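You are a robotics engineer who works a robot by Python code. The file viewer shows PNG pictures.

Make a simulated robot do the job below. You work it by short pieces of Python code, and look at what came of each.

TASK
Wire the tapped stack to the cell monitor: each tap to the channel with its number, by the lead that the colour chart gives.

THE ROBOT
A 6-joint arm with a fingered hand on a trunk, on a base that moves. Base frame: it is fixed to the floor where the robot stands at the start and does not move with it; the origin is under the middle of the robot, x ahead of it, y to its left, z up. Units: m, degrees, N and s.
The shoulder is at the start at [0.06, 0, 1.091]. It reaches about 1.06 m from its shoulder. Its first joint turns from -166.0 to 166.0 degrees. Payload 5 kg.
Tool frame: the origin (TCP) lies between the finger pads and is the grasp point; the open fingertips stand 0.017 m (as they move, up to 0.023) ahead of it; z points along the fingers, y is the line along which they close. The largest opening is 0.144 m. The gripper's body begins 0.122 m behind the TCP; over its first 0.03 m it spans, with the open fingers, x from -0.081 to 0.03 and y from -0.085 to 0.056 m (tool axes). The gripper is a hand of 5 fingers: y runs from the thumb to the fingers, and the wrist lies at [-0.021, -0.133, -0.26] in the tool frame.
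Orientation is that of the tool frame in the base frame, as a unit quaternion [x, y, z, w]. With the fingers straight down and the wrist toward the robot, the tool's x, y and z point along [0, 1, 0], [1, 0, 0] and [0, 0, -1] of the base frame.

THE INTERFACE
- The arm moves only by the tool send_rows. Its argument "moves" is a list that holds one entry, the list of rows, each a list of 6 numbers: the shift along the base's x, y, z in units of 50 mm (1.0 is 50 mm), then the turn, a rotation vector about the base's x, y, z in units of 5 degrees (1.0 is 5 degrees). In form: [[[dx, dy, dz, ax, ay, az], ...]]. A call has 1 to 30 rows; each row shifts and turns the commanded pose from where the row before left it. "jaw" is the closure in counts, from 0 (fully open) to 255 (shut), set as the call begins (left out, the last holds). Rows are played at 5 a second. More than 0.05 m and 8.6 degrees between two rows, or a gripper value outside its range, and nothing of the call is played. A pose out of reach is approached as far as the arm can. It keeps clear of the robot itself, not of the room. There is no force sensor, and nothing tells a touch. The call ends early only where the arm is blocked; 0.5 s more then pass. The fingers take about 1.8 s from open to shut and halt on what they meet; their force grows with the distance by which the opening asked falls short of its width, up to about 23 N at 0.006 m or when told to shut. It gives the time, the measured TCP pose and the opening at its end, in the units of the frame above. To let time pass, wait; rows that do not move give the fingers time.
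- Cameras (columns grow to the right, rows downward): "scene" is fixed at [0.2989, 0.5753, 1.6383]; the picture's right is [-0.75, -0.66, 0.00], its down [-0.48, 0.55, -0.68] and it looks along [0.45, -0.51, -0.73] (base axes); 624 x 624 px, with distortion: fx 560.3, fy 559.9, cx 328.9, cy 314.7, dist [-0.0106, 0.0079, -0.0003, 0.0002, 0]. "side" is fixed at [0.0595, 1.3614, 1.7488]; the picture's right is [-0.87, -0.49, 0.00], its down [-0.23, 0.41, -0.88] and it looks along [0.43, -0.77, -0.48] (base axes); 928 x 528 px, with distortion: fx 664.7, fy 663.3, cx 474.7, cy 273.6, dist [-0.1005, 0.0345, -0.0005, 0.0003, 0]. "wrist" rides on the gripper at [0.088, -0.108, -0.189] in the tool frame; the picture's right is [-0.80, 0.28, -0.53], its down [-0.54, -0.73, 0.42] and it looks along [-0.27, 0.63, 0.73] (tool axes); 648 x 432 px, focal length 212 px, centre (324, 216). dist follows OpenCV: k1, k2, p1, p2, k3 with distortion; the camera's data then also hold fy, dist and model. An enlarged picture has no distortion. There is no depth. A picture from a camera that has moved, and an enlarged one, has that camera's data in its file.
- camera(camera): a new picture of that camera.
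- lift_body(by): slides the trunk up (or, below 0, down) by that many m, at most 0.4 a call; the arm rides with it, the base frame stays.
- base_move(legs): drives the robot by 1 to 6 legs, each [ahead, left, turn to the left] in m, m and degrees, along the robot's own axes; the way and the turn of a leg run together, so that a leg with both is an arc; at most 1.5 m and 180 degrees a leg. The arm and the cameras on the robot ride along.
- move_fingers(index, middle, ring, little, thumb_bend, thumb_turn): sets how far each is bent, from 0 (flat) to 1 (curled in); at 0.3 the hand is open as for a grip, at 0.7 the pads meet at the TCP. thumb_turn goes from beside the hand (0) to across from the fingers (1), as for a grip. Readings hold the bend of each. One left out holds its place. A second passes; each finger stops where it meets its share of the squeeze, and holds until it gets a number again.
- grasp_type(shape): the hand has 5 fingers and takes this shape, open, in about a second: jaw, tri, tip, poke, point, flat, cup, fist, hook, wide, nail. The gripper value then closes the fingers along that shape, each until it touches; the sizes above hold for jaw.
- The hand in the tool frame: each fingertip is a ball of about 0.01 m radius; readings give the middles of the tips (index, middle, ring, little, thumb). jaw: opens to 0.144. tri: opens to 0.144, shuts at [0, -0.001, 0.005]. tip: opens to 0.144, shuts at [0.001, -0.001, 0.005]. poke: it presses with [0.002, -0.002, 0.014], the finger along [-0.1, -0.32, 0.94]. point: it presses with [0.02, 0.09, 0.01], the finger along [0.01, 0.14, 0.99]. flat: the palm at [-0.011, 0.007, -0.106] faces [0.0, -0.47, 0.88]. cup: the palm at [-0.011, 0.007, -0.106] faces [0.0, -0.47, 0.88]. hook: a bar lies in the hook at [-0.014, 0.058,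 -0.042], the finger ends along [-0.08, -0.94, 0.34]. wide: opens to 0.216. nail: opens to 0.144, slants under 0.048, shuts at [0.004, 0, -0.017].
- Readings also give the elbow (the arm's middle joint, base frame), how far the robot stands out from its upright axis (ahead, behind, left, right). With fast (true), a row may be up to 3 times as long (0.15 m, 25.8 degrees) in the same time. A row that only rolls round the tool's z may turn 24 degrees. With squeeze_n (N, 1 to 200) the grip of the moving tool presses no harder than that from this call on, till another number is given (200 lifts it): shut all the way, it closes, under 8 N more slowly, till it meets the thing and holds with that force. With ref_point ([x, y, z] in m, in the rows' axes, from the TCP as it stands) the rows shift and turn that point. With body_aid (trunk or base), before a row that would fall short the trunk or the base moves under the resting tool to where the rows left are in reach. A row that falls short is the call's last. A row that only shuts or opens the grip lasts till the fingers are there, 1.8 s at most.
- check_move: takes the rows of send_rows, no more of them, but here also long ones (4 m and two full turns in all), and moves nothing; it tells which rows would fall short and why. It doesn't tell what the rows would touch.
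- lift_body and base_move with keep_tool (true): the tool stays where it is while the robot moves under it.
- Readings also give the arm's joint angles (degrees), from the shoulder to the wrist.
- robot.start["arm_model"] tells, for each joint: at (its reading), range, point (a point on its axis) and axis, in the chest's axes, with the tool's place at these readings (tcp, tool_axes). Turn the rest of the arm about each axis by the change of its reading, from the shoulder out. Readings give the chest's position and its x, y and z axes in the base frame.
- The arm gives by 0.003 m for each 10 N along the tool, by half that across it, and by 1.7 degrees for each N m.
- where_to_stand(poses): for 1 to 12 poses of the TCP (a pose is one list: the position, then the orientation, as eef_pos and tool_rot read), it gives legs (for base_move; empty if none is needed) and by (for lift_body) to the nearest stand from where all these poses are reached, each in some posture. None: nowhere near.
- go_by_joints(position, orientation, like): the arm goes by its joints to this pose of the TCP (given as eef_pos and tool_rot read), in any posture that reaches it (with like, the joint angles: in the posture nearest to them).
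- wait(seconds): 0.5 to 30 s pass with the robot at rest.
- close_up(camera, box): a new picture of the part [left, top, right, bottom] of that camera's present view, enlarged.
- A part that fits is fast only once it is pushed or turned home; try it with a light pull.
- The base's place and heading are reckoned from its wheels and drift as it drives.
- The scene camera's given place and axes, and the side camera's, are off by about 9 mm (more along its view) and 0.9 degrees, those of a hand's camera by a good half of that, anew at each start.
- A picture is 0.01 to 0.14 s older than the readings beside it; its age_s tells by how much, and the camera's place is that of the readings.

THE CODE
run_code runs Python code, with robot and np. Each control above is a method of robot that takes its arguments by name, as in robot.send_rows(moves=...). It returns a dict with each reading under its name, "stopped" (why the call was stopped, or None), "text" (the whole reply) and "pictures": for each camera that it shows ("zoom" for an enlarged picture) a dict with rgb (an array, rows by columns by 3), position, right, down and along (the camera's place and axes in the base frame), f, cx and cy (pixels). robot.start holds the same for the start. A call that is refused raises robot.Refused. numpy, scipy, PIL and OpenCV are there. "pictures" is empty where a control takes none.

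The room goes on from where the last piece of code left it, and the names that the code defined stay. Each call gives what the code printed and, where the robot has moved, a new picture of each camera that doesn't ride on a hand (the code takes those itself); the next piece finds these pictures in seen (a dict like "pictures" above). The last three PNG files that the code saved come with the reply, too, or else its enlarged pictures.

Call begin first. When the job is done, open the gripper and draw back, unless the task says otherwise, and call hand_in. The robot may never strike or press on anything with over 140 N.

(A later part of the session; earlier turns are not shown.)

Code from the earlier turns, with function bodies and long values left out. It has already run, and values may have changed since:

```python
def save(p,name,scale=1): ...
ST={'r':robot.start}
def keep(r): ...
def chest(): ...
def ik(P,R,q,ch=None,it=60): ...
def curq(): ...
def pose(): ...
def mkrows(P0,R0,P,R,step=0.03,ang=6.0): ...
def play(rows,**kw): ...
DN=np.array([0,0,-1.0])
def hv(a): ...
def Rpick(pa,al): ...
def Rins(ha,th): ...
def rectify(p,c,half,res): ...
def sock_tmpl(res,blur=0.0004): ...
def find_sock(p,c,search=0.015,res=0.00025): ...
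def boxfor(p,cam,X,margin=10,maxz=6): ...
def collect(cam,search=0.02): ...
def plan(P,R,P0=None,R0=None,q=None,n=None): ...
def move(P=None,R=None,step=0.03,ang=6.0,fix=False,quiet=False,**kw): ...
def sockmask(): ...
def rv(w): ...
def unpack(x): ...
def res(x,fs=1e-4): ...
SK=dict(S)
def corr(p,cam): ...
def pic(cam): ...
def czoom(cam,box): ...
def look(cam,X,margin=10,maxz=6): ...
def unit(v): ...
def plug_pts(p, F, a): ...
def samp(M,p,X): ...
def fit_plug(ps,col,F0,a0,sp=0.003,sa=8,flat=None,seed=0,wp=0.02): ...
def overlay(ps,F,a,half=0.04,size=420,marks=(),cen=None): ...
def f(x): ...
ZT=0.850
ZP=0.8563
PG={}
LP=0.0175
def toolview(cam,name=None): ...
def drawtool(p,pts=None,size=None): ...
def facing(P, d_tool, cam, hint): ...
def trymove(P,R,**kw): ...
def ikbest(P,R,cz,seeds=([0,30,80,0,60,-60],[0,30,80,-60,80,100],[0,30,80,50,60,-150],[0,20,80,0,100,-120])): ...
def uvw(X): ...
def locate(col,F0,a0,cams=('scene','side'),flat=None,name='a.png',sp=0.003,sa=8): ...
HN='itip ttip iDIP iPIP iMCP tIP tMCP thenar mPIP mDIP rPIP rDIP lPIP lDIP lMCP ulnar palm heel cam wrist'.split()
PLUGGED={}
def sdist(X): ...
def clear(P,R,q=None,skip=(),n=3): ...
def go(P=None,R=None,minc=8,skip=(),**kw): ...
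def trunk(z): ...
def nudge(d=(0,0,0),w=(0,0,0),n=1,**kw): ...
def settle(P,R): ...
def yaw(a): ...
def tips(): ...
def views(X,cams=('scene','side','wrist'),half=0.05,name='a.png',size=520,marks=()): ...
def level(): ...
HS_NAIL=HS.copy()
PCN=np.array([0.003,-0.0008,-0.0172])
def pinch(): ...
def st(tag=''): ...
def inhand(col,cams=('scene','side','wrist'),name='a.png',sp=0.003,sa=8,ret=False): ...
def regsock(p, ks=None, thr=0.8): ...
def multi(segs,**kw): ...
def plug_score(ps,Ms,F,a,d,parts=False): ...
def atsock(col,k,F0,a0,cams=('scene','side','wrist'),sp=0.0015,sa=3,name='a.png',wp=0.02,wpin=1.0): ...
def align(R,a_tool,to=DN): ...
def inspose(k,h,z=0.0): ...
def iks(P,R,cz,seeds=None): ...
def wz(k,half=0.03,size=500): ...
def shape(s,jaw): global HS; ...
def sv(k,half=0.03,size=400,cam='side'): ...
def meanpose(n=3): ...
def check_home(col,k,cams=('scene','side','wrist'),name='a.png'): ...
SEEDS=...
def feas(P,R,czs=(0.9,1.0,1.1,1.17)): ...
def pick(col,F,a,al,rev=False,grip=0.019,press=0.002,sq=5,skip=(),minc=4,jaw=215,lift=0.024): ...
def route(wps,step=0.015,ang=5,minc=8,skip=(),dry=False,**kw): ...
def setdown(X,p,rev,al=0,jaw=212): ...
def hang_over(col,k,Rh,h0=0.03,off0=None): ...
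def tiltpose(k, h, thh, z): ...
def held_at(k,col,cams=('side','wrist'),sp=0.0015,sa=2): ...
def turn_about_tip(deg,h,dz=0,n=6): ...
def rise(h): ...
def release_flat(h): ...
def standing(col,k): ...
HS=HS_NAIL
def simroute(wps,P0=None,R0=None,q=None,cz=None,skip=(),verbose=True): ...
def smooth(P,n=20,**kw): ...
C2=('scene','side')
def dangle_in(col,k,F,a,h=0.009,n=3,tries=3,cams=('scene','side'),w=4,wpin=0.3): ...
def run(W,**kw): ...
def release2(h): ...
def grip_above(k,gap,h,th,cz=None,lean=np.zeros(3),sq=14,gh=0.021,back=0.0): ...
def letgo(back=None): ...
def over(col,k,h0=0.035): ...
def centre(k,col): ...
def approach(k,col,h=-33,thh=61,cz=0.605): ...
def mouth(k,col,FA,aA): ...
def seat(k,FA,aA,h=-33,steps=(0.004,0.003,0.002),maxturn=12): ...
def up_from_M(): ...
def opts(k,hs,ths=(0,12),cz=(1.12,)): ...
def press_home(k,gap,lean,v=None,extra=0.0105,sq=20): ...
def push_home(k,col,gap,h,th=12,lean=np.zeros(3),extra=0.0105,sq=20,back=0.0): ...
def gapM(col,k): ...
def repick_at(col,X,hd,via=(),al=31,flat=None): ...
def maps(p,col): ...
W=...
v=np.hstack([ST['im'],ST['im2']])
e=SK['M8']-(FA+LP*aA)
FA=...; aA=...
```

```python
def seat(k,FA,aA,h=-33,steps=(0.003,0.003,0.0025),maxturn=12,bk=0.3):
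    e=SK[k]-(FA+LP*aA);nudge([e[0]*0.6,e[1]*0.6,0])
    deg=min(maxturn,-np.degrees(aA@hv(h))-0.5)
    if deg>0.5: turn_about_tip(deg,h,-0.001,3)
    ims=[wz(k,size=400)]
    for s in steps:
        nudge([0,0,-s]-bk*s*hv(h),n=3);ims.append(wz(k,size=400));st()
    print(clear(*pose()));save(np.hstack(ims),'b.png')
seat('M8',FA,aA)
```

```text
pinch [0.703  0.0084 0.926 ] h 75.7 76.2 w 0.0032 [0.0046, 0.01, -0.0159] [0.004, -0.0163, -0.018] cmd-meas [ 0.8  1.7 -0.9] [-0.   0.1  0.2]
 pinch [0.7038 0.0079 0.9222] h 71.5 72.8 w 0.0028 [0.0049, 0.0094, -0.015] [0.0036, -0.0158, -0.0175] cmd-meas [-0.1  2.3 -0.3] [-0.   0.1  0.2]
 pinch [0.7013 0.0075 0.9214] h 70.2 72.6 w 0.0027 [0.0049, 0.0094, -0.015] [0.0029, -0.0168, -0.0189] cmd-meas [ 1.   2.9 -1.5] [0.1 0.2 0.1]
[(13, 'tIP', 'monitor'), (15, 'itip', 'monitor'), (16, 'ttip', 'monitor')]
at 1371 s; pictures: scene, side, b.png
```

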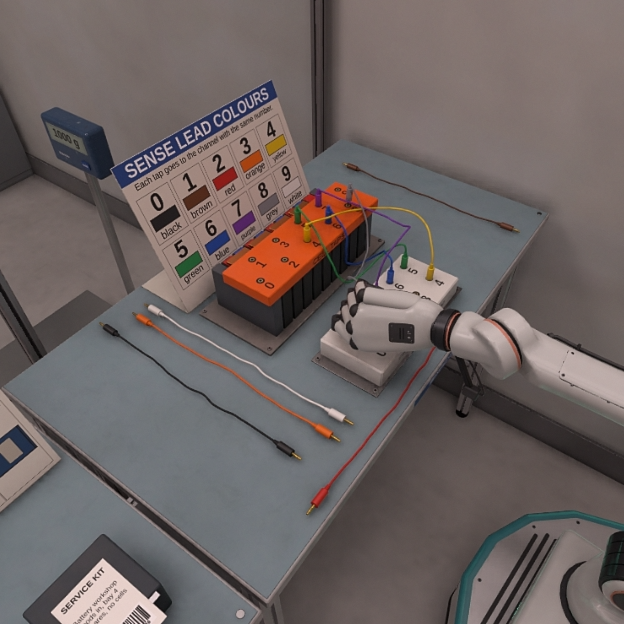

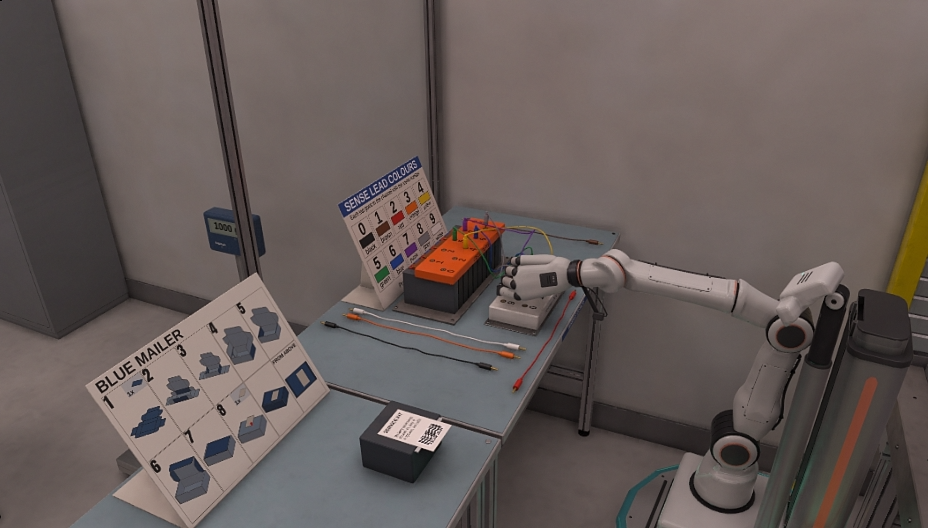

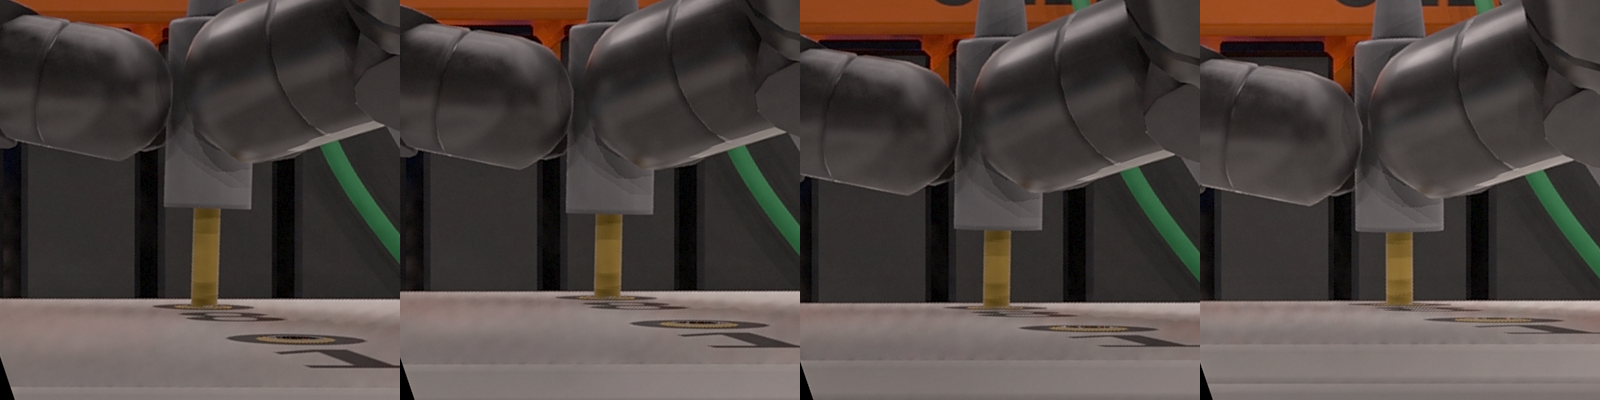

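```python
ims=[wz('M8',size=400)]
nudge([0,0,-0.0025]-0.0005*hv(-33),n=3);ims.append(wz('M8',size=400));st()
release2(-33);ims.append(wz('M8',size=400));ims.append(sv('M8'))
save(np.hstack(ims),'b.png')
```

```text
pinch [0.7    0.0109 0.9187] h 67.5 69.9 w 0.0026 [0.0049, 0.0094, -0.015] [0.0029, -0.0168, -0.0189] cmd-meas [ 1.8 -0.1 -1.3] [-0.1  0.2  0.3]
at 1376 s; pictures: scene, side, b.png
```

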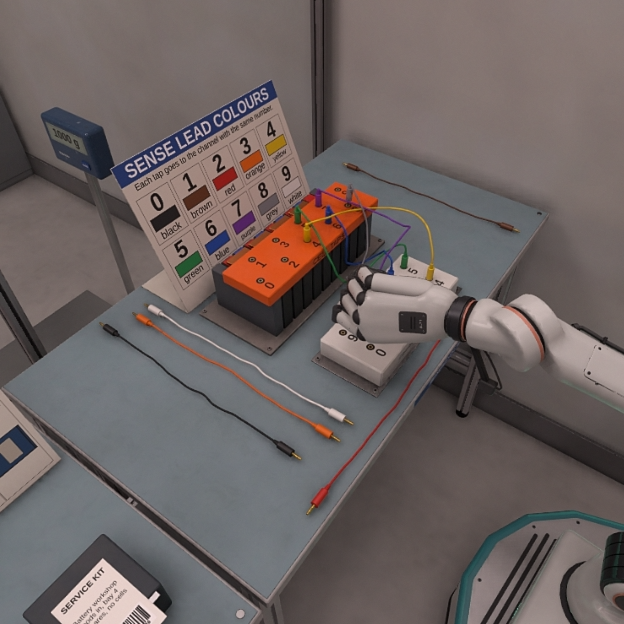

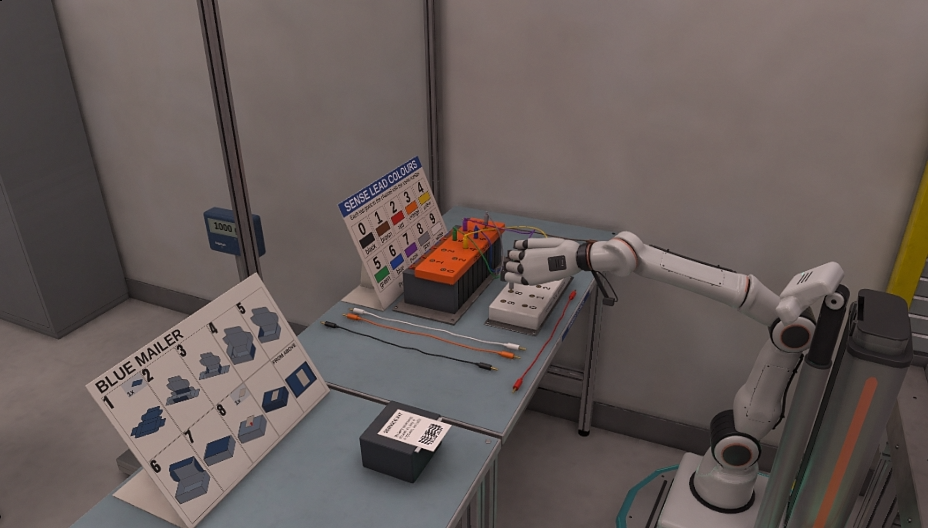

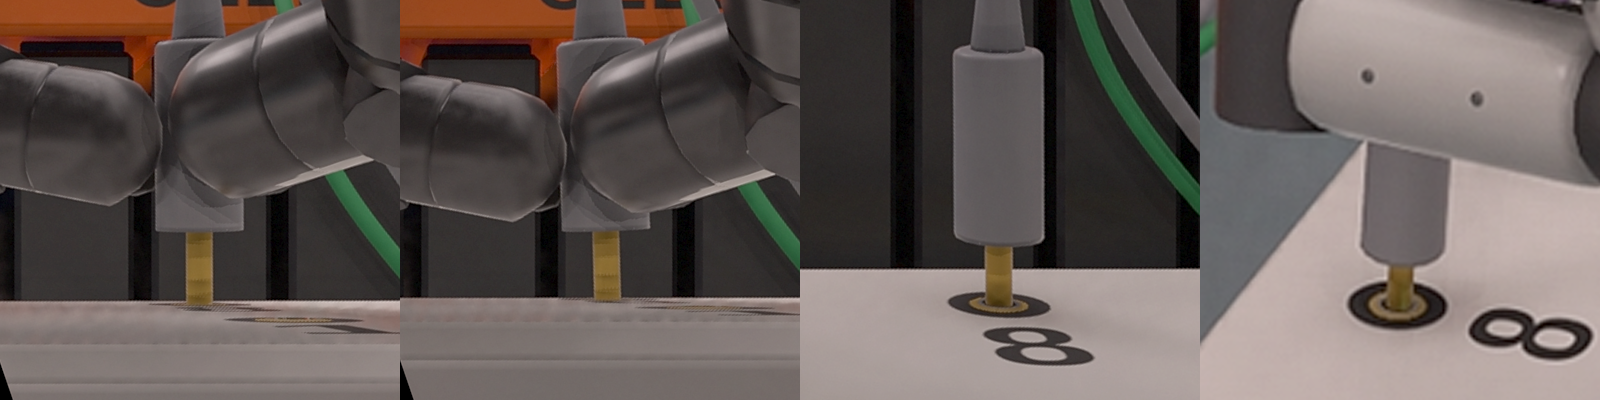

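```python
up_from_M()
run([1.05,([0.81,-0.12,1.2],Rins(-45,15)),1.12],step=0.025)
gap,lean=standing('grey','T8');save(ST['im'],'a.png')
opts('T8',(-35,-50,-70,-90,-110,-140),(12,))
_=views(np.array([0.83,-0.12,0.98]),half=0.12,name='b.png',size=620)
```

```text
T8 tip-socket [ 0.2  -0.93 -2.4 ] tilt [3.4 1.8] [(0.21, 0.33), (0.53, 0.22), (0.06, 0.33)] [[('T9', 0.99)]]
gap 15.1 lean [-2.0643 -2.1436  0.    ]
-35 12 [(20, 'iDIP', 'T7'), (21, 'mPIP', 'T7'), (24, 'itip', 'T7')] (1.12, [17, 48, 56, 19, 68, -109])
-50 12 [(15, 'iDIP', 'T7'), (19, 'iPIP', 'T7'), (22, 'mPIP', 'T7')] (1.12, [15, 43, 65, 20, 53, -91])
-70 12 [(15, 'iDIP', 'T7'), (16, 'iPIP', 'T7'), (25, 'itip', 'T7')] (1.12, [11, 39, 72, 8, 38, -56])
-90 12 [(21, 'iDIP', 'T7'), (21, 'iPIP', 'T7'), (30, 'itip', 'T7')] (1.12, [7, 38, 73, -20, 36, -12])
-110 12 [(30, 'iDIP', 'T7'), (33, 'iPIP', 'T7'), (35, 'itip', 'T7')] (1.12, [3, 41, 69, -43, 48, 19])
-140 12 [(27, 'tIP', 'T6'), (33, 'tMCP', 'T6'), (39, 'ttip', 'T6')] (1.12, [-1, 52, 49, -61, 79, 37])
at 1398 s; pictures: scene, side, a.png, b.png
```

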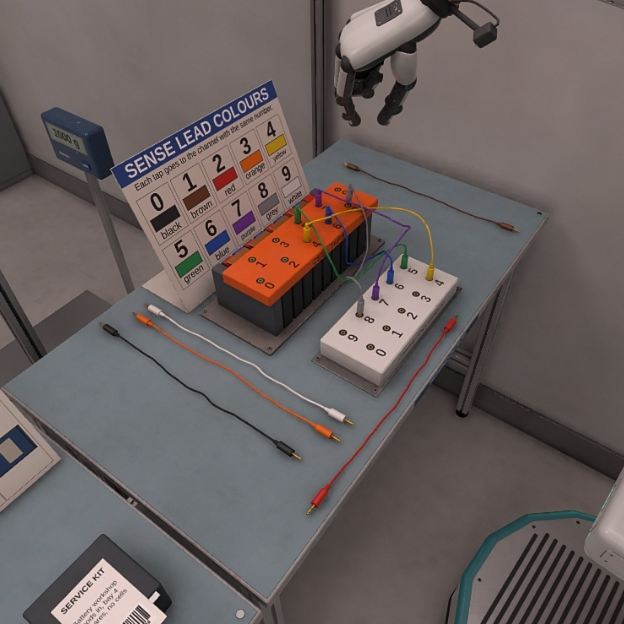

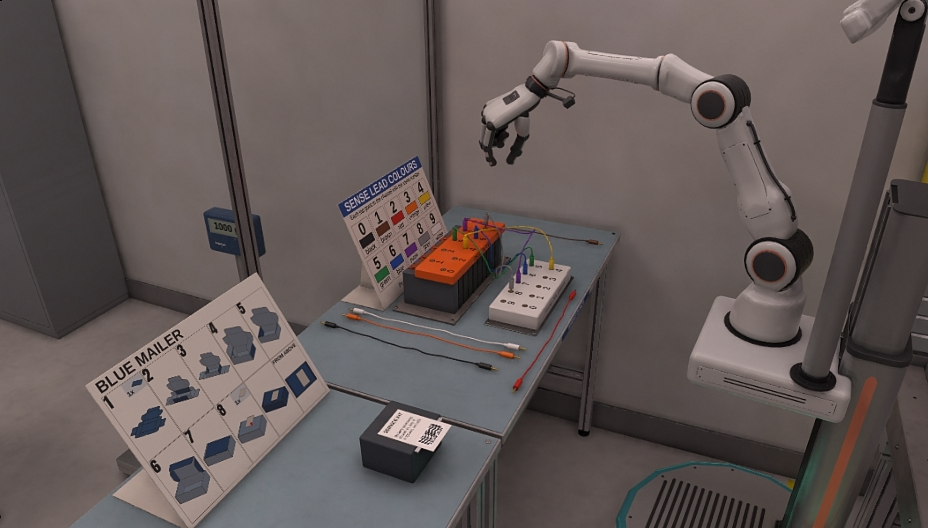

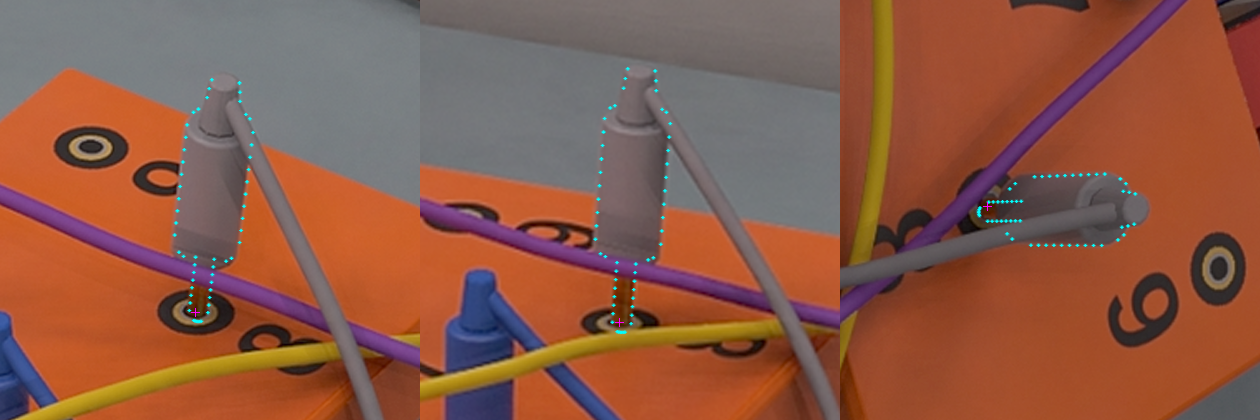

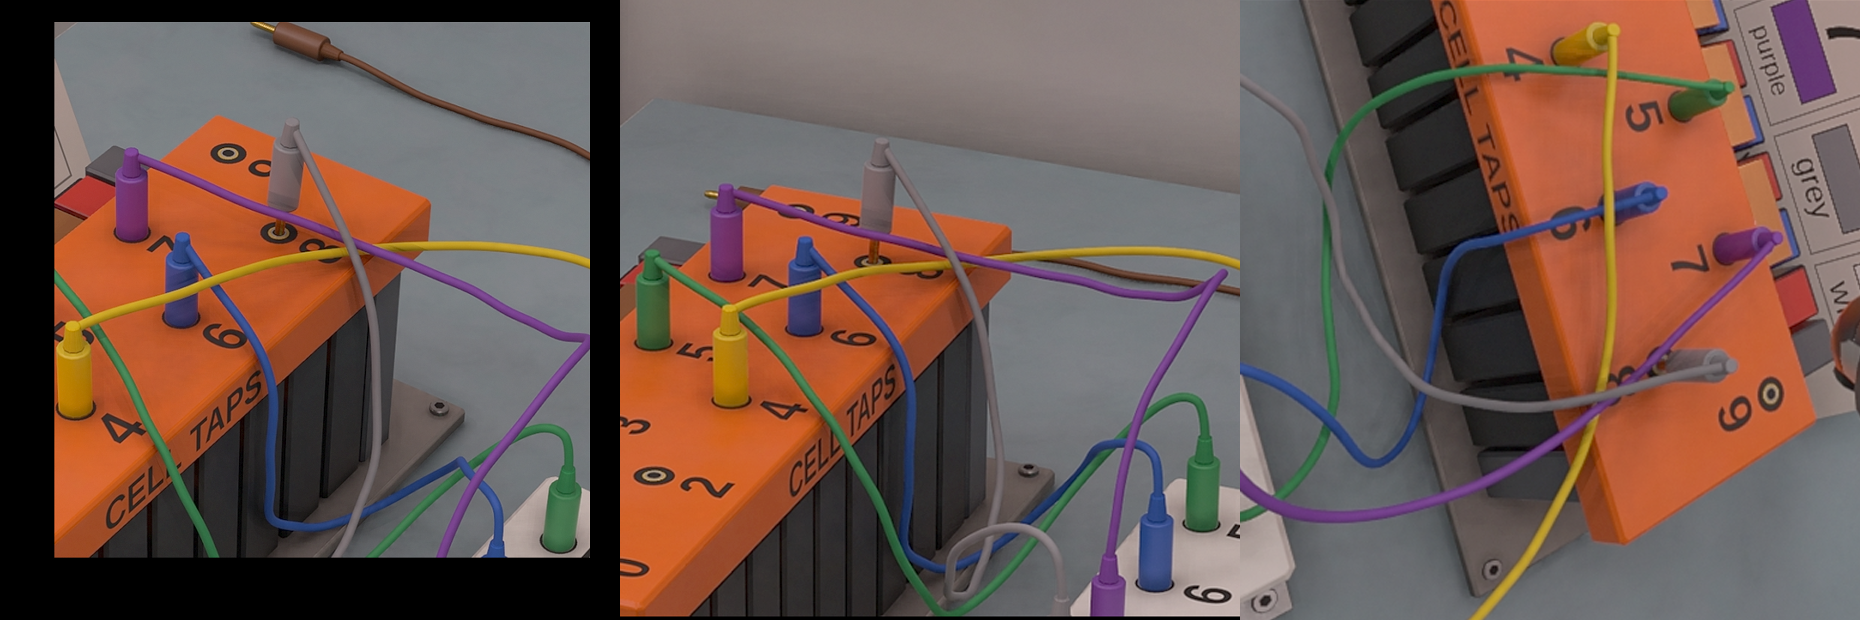

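```python
push_home('T8','grey',0.0145,-62,12,lean*1.3)
```

```text
open pinch [ 0.8732 -0.156   1.0132] h 162.0 164.5 w 0.0266 [-0.0009, 0.0228, 0.0062] [0.0005, -0.025, 0.0034] cmd-meas [-0.1  0.3  1.1] [-0.  -0.   0.4]
closed pinch [ 0.8718 -0.155   1.0125] h 161.4 163.7 w 0.0063 [0.0026, 0.0112, 0.0062] [0.0, -0.0152, 0.0044] cmd-meas [-0.1  0.1  1. ] [-0.1  0.   0.4]
 pinch [ 0.8735 -0.1544  1.0121] h 161.3 163.0 w 0.0055 [0.0014, 0.012, 0.0055] [-0.0001, -0.015, 0.004] cmd-meas [ 0.1  0.7 -6.4] [-0.2  0.1  0.2]
 pinch [ 0.8739 -0.1561  0.9991] h 147.7 150.5 w 0.0062 [0.0023, 0.0109, 0.0053] [-0.0017, -0.0151, 0.0031] cmd-meas [-0.7  1.9 -5.3] [-0.3  0.2  0.2]
 pinch [ 0.8742 -0.1562  0.9987] h 147.3 150.1 w 0.006 [0.0023, 0.0109, 0.0053] [-0.0017, -0.0151, 0.0031] cmd-meas [-1.   2.  -8.9] [-0.2  0.4  0.5]
pinch went down 13.8 of 14.5
at 1409 s; pictures: scene, side, a.png
```

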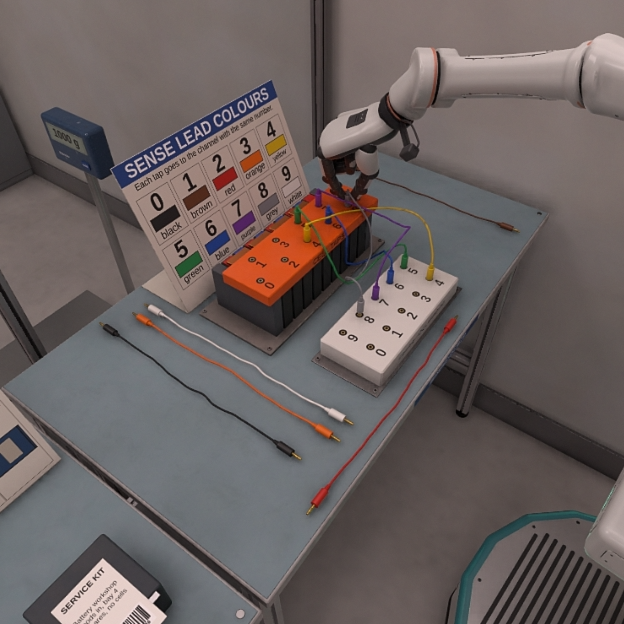

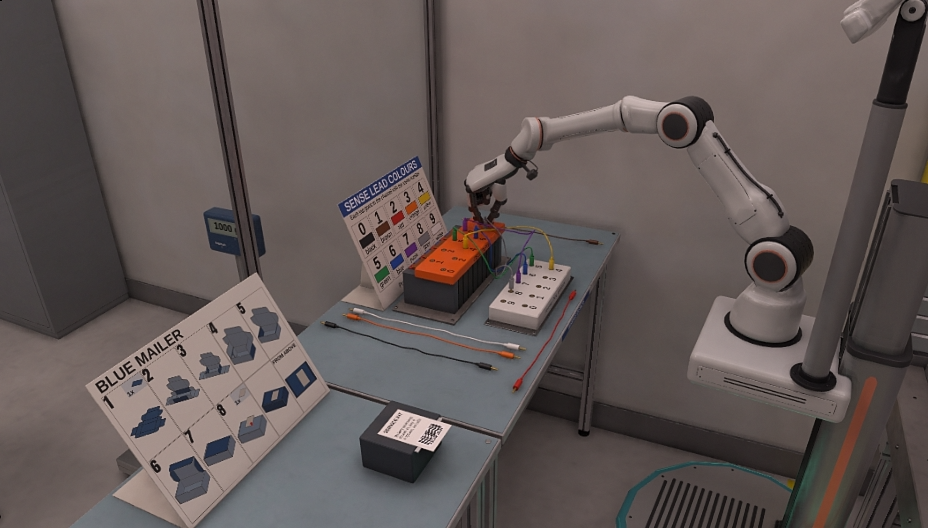

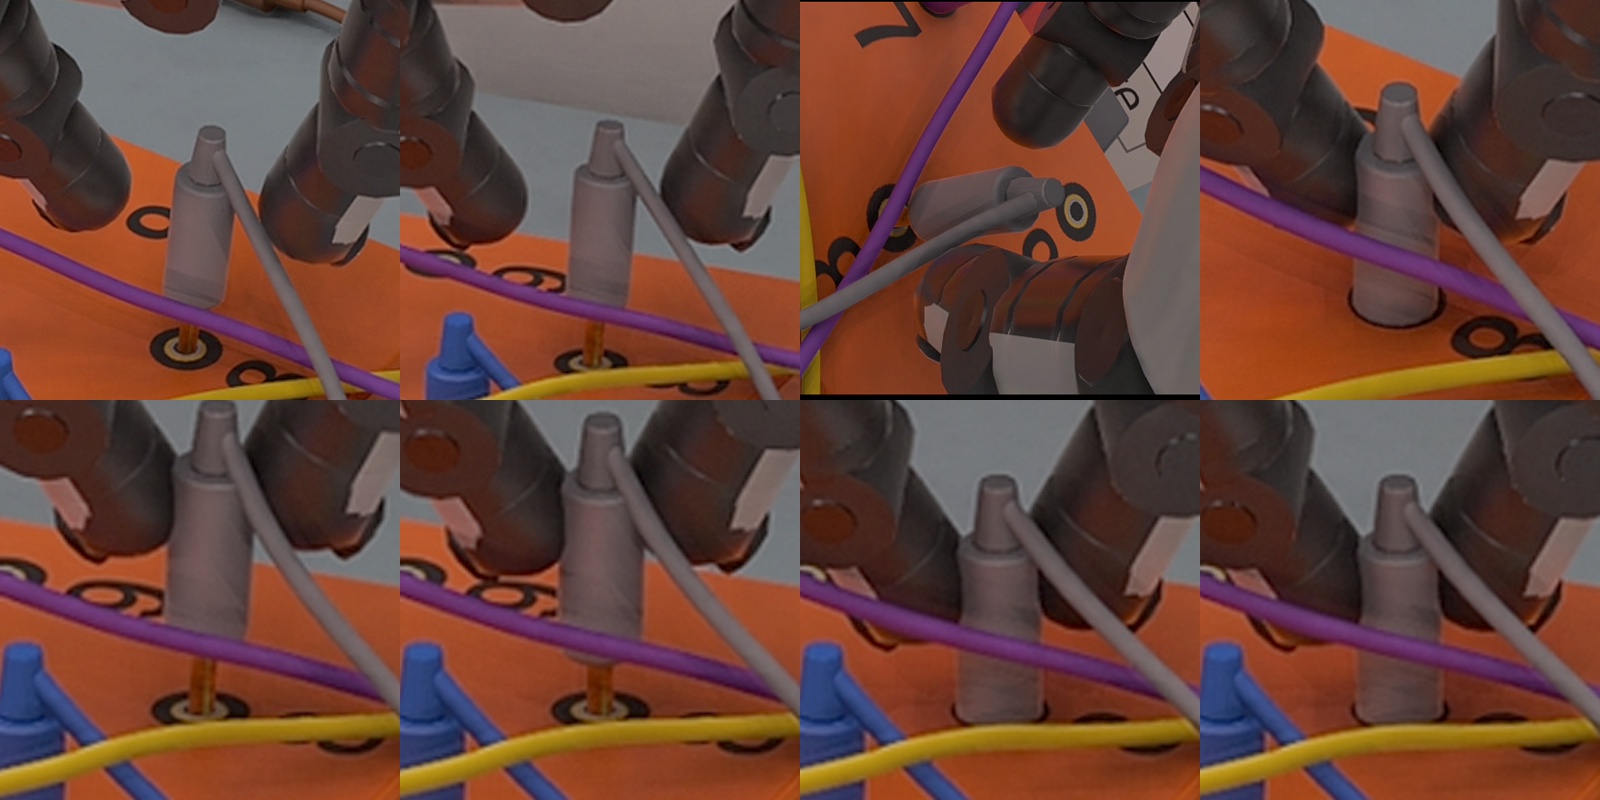

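```python
letgo()
route([([0.80,-0.10,1.18],Rins(-60,15))],step=0.025)
check_home('grey','T8');PLUGGED['T8']='grey'
run([([0.72,0.0,1.17],Rpick(50,10)),1.0,([0.69,0.03,1.15],Rpick(0,12))],step=0.025,ang=7)
gap,lean=gapM('grey','M8')
opts('M8',(-215,-205,-190),(-12,),(1.0,))
```

```text
T8 tip-socket [ -0.98  -0.11 -17.31] tilt [-0.4 -0.4] [(0.07, 0.33), (0.03, 0.18), (0.07, 0.4)] [[]]
T8 GAP 0.2 mm
M8 tip-socket [-0.17  1.25 -7.19] tilt [1.8 1.6] [(0.2, 0.72), (0.29, 0.58), (0.19, 0.46)] [[('M1', 0.98), ('M9', 0.88)]]
gap 0.01029133566859508
-215 -12 [(24, 'iDIP', 'M7'), (25, 'itip', 'M7'), (34, 'iPIP', 'M7')] (1.0, [-18, 39, 67, -72, 122, 107])
-205 -12 [(19, 'iDIP', 'M7'), (22, 'itip', 'M7'), (28, 'iPIP', 'M7')] (1.0, [-18, 34, 75, -69, 111, 107])
-190 -12 [(14, 'iDIP', 'M7'), (20, 'itip', 'M7'), (21, 'iPIP', 'M7')] (1.0, [-19, 28, 85, -67, 96, 105])
at 1424 s; pictures: scene, side, a.png, b.png
```

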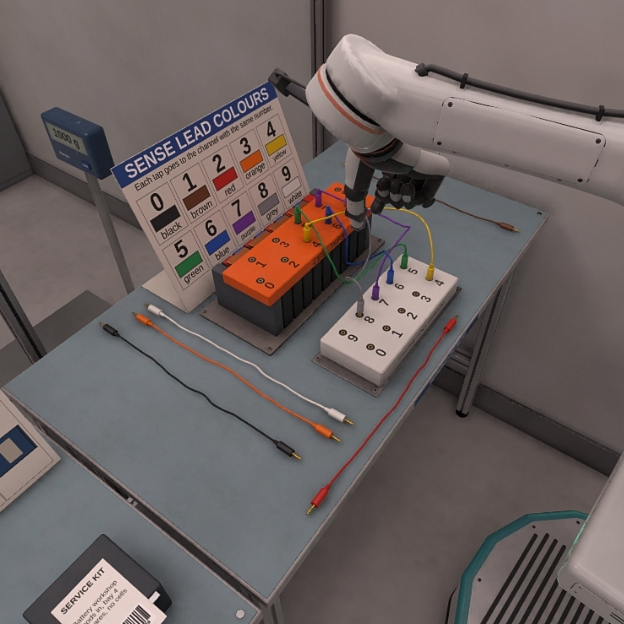

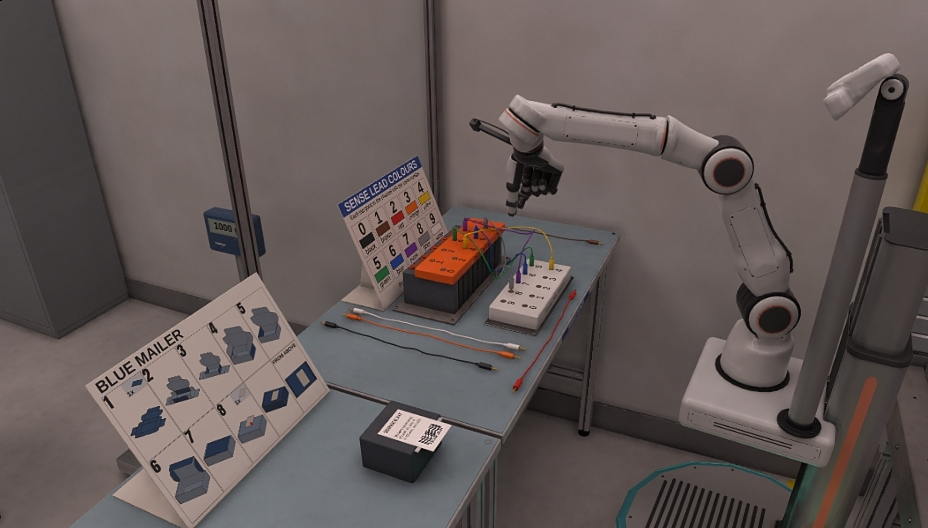

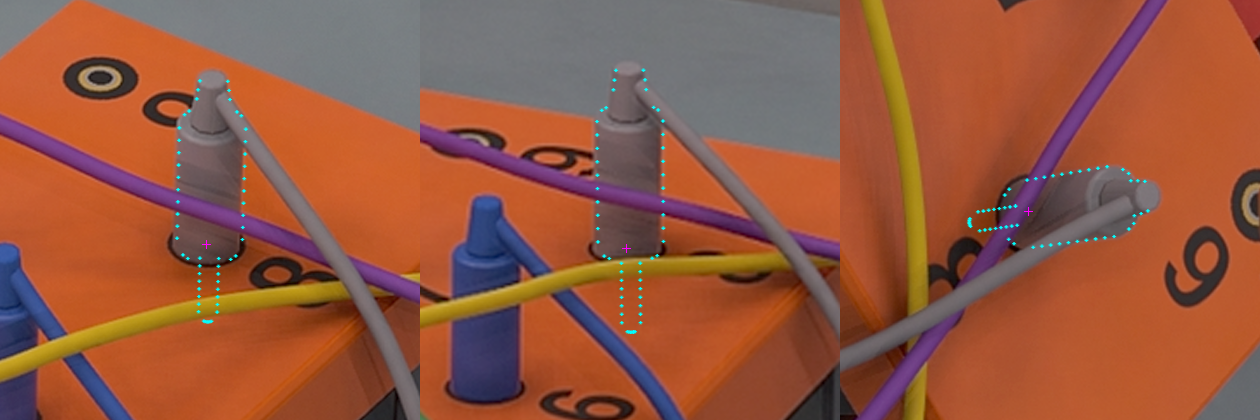

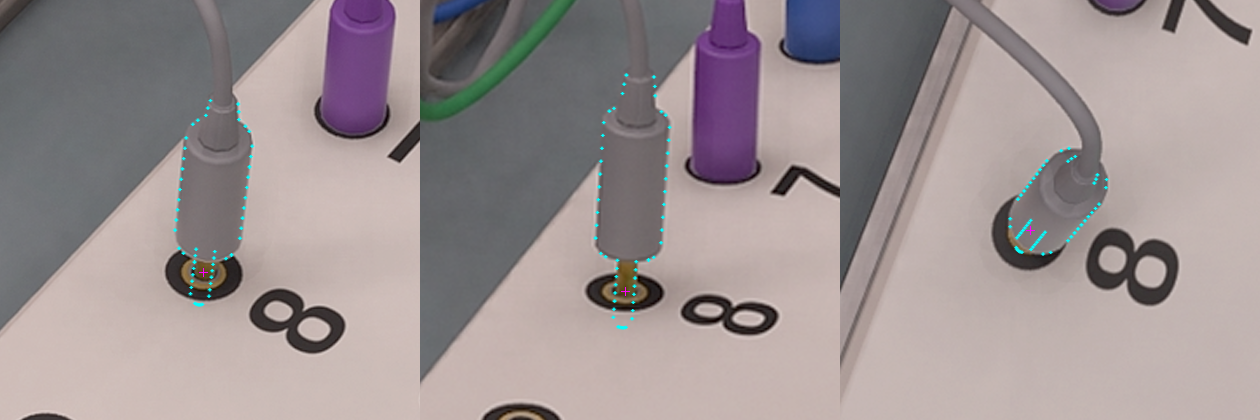

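```python
push_home('M8','grey',gap,-205,-12,lean,back=0.03)
```

```text
open pinch [0.7102 0.0061 0.9272] h 77.1 77.3 w 0.0276 [0.0003, 0.022, 0.0051] [-0.0001, -0.0236, 0.0046] cmd-meas [ 0.2 -1.5  0.7] [ 0.2 -0.2  0.1]
closed pinch [0.7106 0.0056 0.9275] h 76.6 78.5 w 0.0124 [0.001, 0.0143, 0.0054] [0.0004, -0.0156, 0.0032] cmd-meas [ 0.2 -1.3  1. ] [ 0.2 -0.3  0.1]
 pinch [0.7113 0.0033 0.9248] h 73.9 75.8 w 0.0123 [0.001, 0.0143, 0.0054] [0.0004, -0.0156, 0.0032] cmd-meas [ 0.2  0.9 -0.6] [ 0.1 -0.1  0.1]
 pinch [0.7119 0.0046 0.9154] h 64.4 66.5 w 0.0118 [0.0018, 0.0126, 0.005] [0.0012, -0.0141, 0.0027] cmd-meas [ 0.3 -0.6 -3.1] [0.2 0.1 0.2]
 pinch [0.7119 0.0045 0.9152] h 64.1 66.2 w 0.0119 [0.0018, 0.0126, 0.005] [0.0012, -0.0141, 0.0027] cmd-meas [ 0.3 -0.5 -6.8] [0.2 0.2 0.2]
pinch went down 12.4 of 10.3
at 1437 s; pictures: scene, side, a.png
```

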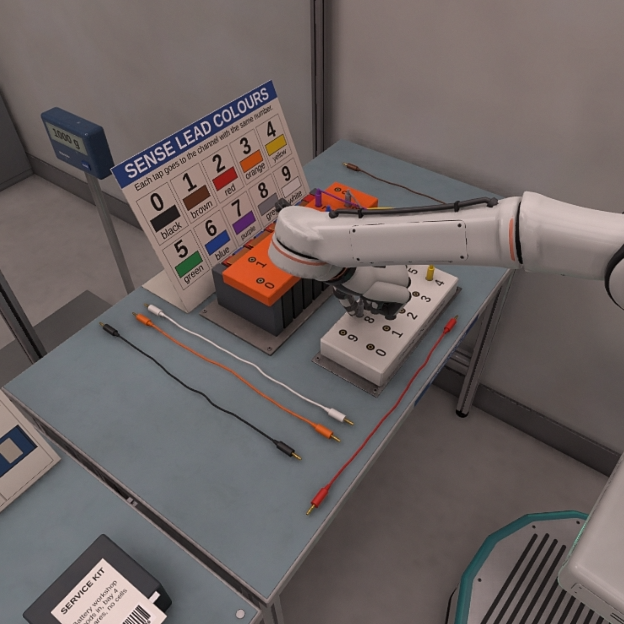

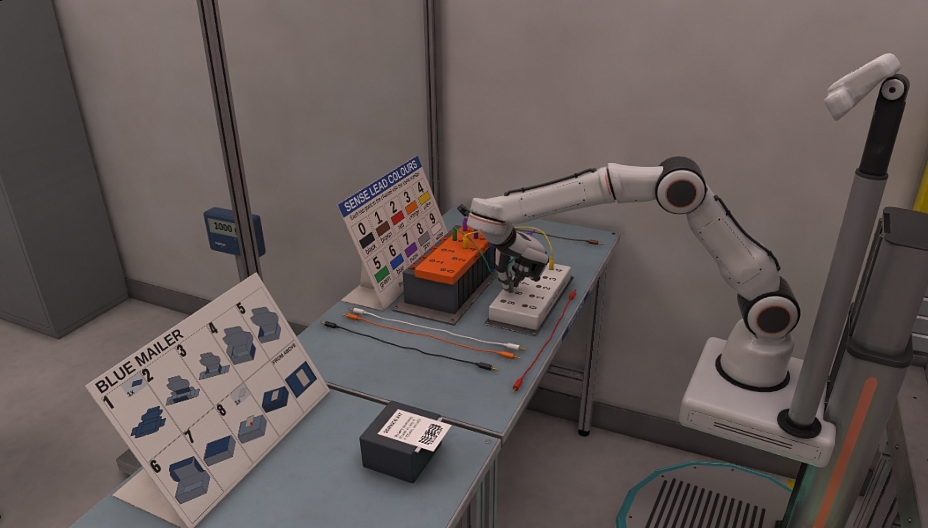

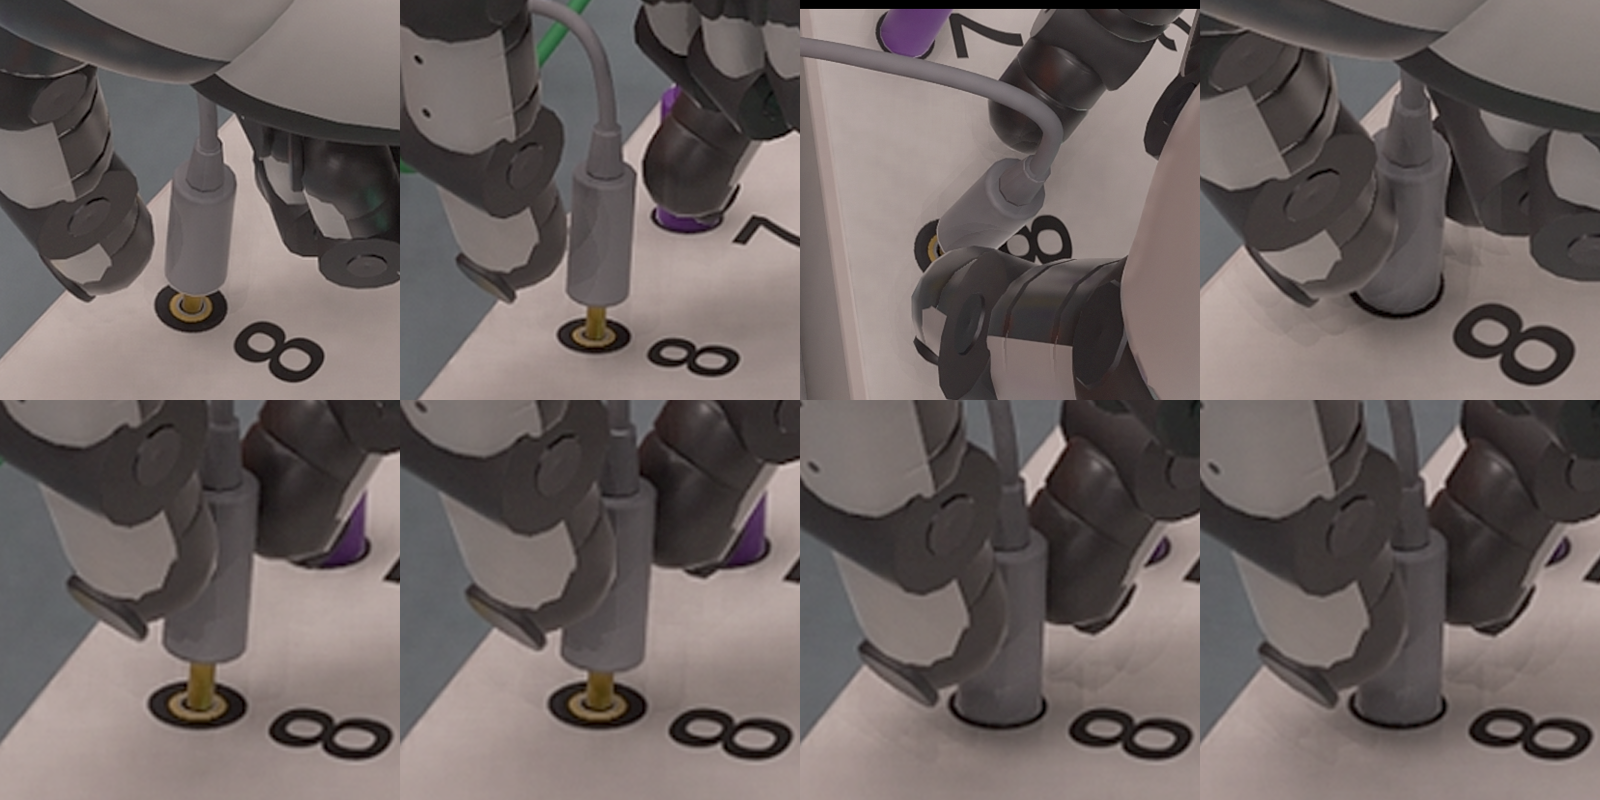

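```python
letgo(0.03*hv(155))
route([([0.66,0.04,1.16],Rpick(0,10))],step=0.025)
check_home('grey','M8');PLUGGED['M8']='grey'
run([([0.64,0.2,1.16],Rpick(100,5)),([0.64,0.22,1.16],Rpick(170,5))],step=0.03,ang=7)
shape('nail',215)
L={}
for c in ('white','orange','black'):
    L[c]=locate(c,PG[c,0][0],PG[c,0][1],cams=('scene','side','wrist'),flat=ZP,name='b.png' if c=='orange' else None)
    F,a=L[c];R_=Rpick(yaw(a),31);G=F-0.021*a;G[2]=ZT+0.012;P=G-R_@PCN
    print(c,clear(P,R_,skip=('table',),n=3),feas(P,R_,(1.0,1.1)))
```

```text
M8 tip-socket [ -0.26   0.9  -17.45] tilt [-0.5  2. ] [(0.01, 0.79), (0.01, 0.62), (0.04, 0.46)] [[('M1', 0.98), ('M2', 0.98), ('M3', 0.91), ('M9', 0.98)]]
M8 GAP 0.0 mm
Traceback (most recent call last):
  File "code168", line 8, in <module>
    L[c]=locate(c,PG[c,0][0],PG[c,0][1],cams=('scene','side','wrist'),flat=ZP,name='b.png' if c=='orange' else None)
         ~~~~~~^^^^^^^^^^^^^^^^^^^^^^^^^^^^^^^^^^^^^^^^^^^^^^^^^^^^^^^^^^^^^^^^^^^^^^^^^^^^^^^^^^^^^^^^^^^^^^^^^^^^^
  File "code23", line 12, in locate
    F,a,sc=fit_plug(ps,col,F0,a0,sp,sa,flat);save(overlay(ps,F,a),name)
                                             ~~~~^^^^^^^^^^^^^^^^^^^^^^
  File "code3", line 7, in save
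    im.save(name)
    ~~~~~~~^^^^^^
ValueError: unknown file extension:
at 1455 s; pictures: scene, side, a.png
```

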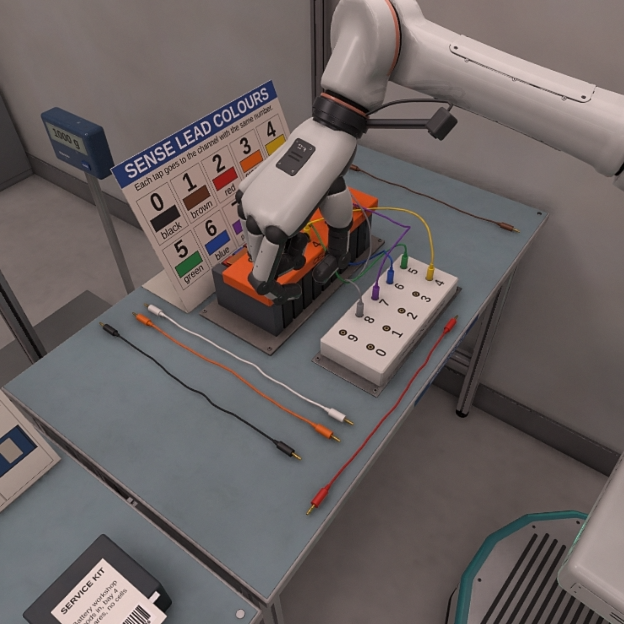

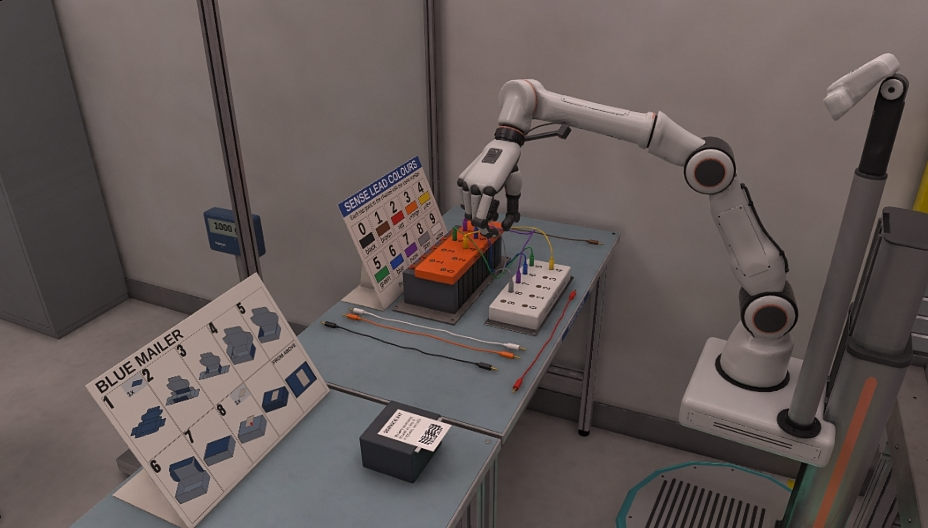

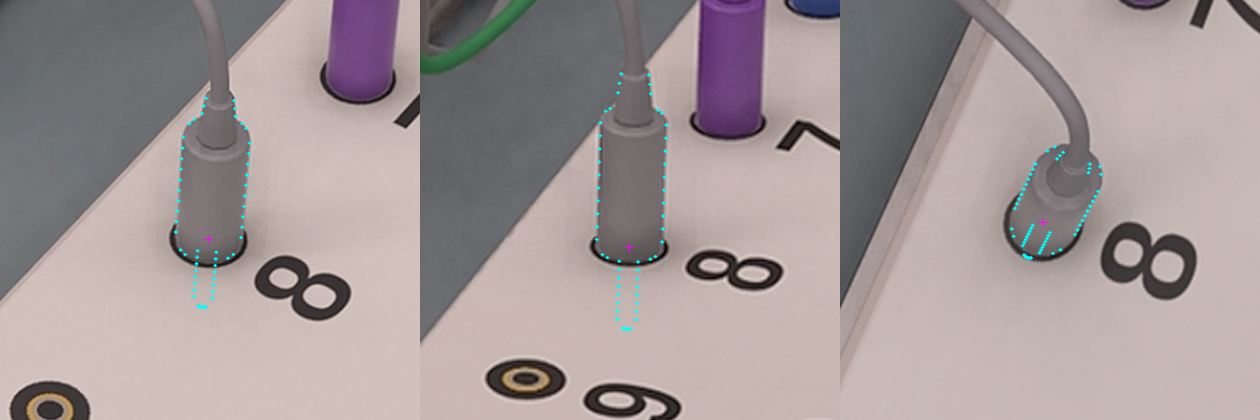

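```python
for c,nm in (('white','a.png'),('orange','b.png'),('black','c.png')):
    L[c]=locate(c,PG[c,0][0],PG[c,0][1],cams=('scene','side','wrist'),flat=ZP,name=nm)
    F,a=L[c];R_=Rpick(yaw(a),31);G=F-0.021*a;G[2]=ZT+0.012;P=G-R_@PCN
    q=ikbest(P,R_,1.0,SEEDS)
    print(c,clear(P,R_,q,skip=('table',),n=4),feas(P,R_,(1.0,1.1)))
```

```text
white F [0.6048 0.1767 0.8574] yaw -172.7 elev -0.4 [(1.05, 0.72), (0.96, 0.5), (0.78, 0.71)]
white [(3, 'arm', 'lid'), (9, 'tMCP', 'monitor'), (21, 'arm', 'stack'), (23, 'arm', 'lid')] (1.0, [-9, 52, 61, -1, 116, -123])
orange F [0.601  0.2144 0.8574] yaw -174.3 elev -0.1 [(1.03, 0.93), (0.99, 0.8), (0.75, 0.81)]
orange [(6, 'arm', 'lid'), (25, 'arm', 'lid'), (25, 'arm', 'stack'), (30, 'wrist', 'lid')] (1.0, [-12, 52, 61, 3, 113, -118])
black F [0.6264 0.2784 0.8575] yaw -175.3 elev -0.1 [(1.03, 0.55), (0.96, 0.63), (0.65, 0.38)]
black [(18, 'arm', 'lid'), (23, 'arm', 'lid'), (29, 'wrist', 'lid'), (40, 'arm', 'stack')] (1.0, [-16, 61, 46, 4, 115, -111])
at 1455 s; pictures: a.png, b.png, c.png
```

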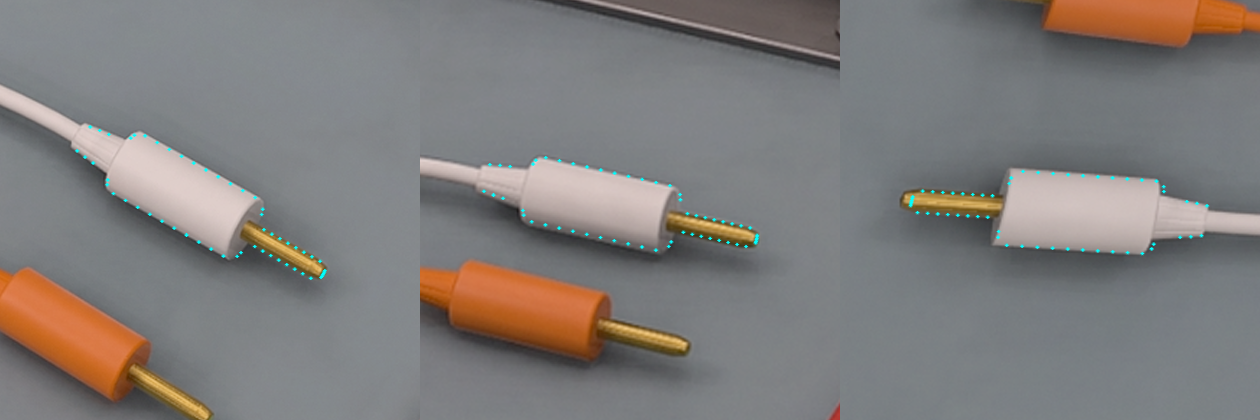

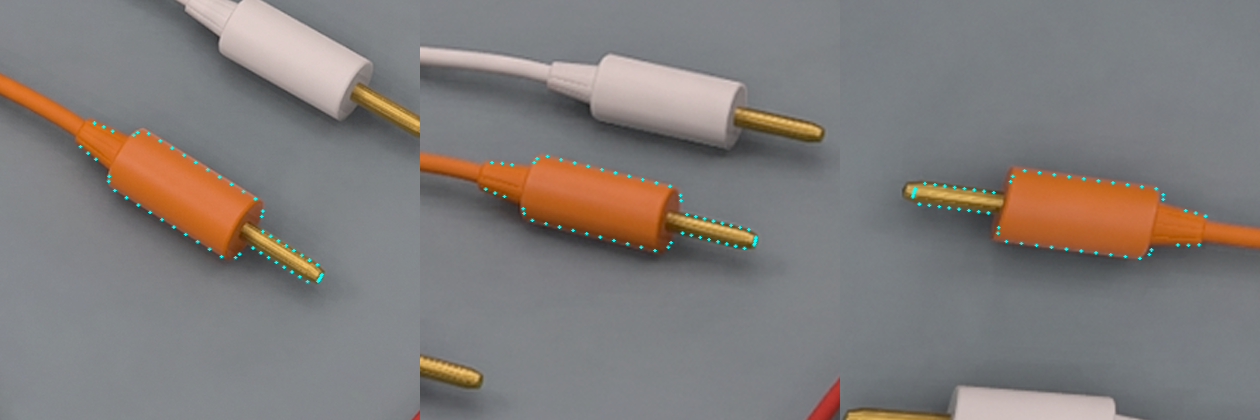

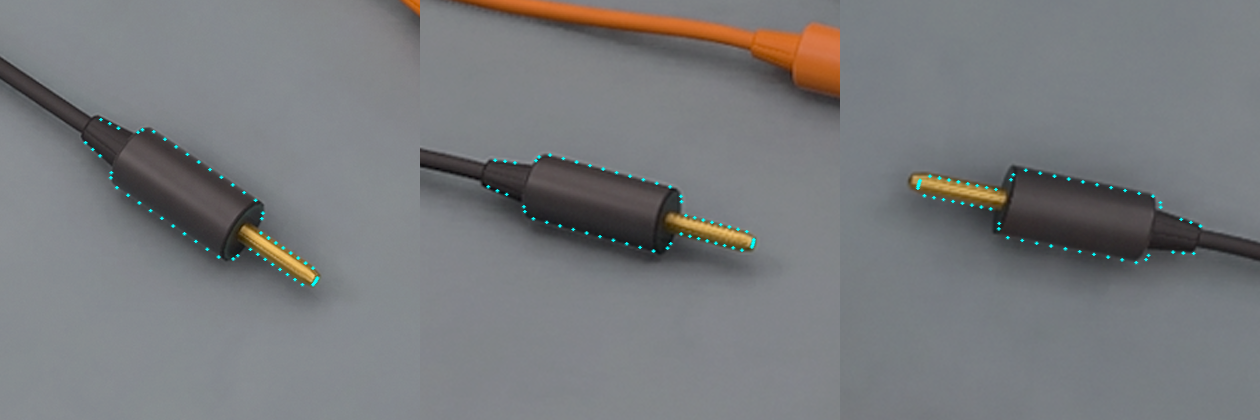

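```python
print([(n,HS_NAIL[i].round(3).tolist()) for i,n in enumerate(HN)][:10])
def plugclear(P,R,cols,op=0.006):
    X=HS[:,:3].copy();X[:,1]+=np.where(np.array([n in('itip','iDIP') for n in HN]),op,0)-np.where(np.array([n in('ttip','tIP') for n in HN]),op,0)
    X=P+X@R.T;out=[]
    for c in cols:
        F,a=L[c];t=np.clip((F-X)@a,0,0.028);d=np.linalg.norm(X-(F-t[:,None]*a),axis=1)-0.00625-HS[:,3];i=d.argmin();out.append((c,HN[i],round(d[i]*1e3,1)))
    return out
F,a=L['white']
for rev in (True,False):
  for al in (0,15):
    R_=Rpick(yaw(a)+(180 if rev else 0),al);G=F-0.016*a;G[2]=ZT+0.011;P=G-R_@PCN
    print(rev,al,plugclear(P,R_,['orange'],0),clear(P,R_,ikbest(P,R_,1.0,SEEDS),skip=('table',),n=2),feas(P,R_,(1.0,)))
```

```text
[('itip', [0.004, 0.021, -0.016, 0.012]), ('ttip', [0.002, -0.023, -0.018, 0.012]), ('iDIP', [0.005, 0.04, -0.028, 0.012]), ('iPIP', [0.007, 0.06, -0.05, 0.013]), ('iMCP', [0.012, 0.043, -0.11, 0.016]), ('tIP', [0.002, -0.053, -0.019, 0.014]), ('tMCP', [0.005, -0.066, -0.057, 0.017]), ('thenar', [0.008, -0.052, -0.095, 0.026]), ('mPIP', [-0.016, 0.041, -0.042, 0.013]), ('mDIP', [-0.013, 0.012, -0.045, 0.012])]
True 0 [('orange', 'tIP', np.float64(-4.5))] [(17, 'iPIP', 'monitor'), (35, 'mPIP', 'monitor')] (1.0, [-36, 32, 88, -62, 98, 101])
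True 15 [('orange', 'tIP', np.float64(-4.6))] [(17, 'iPIP', 'monitor'), (35, 'mPIP', 'monitor')] (1.0, [-39, 26, 101, -65, 83, 124])
False 0 [('orange', 'iDIP', np.float64(-3.5))] [(9, 'tMCP', 'monitor'), (25, 'tIP', 'monitor')] (1.0, [-9, 28, 94, 22, 74, -130])
False 15 [('orange', 'iDIP', np.float64(-3.3))] [(9, 'tMCP', 'monitor'), (25, 'tIP', 'monitor')] (1.0, [-9, 39, 80, 11, 93, -124])
at 1455 s; pictures: none, as the robot has not moved
```

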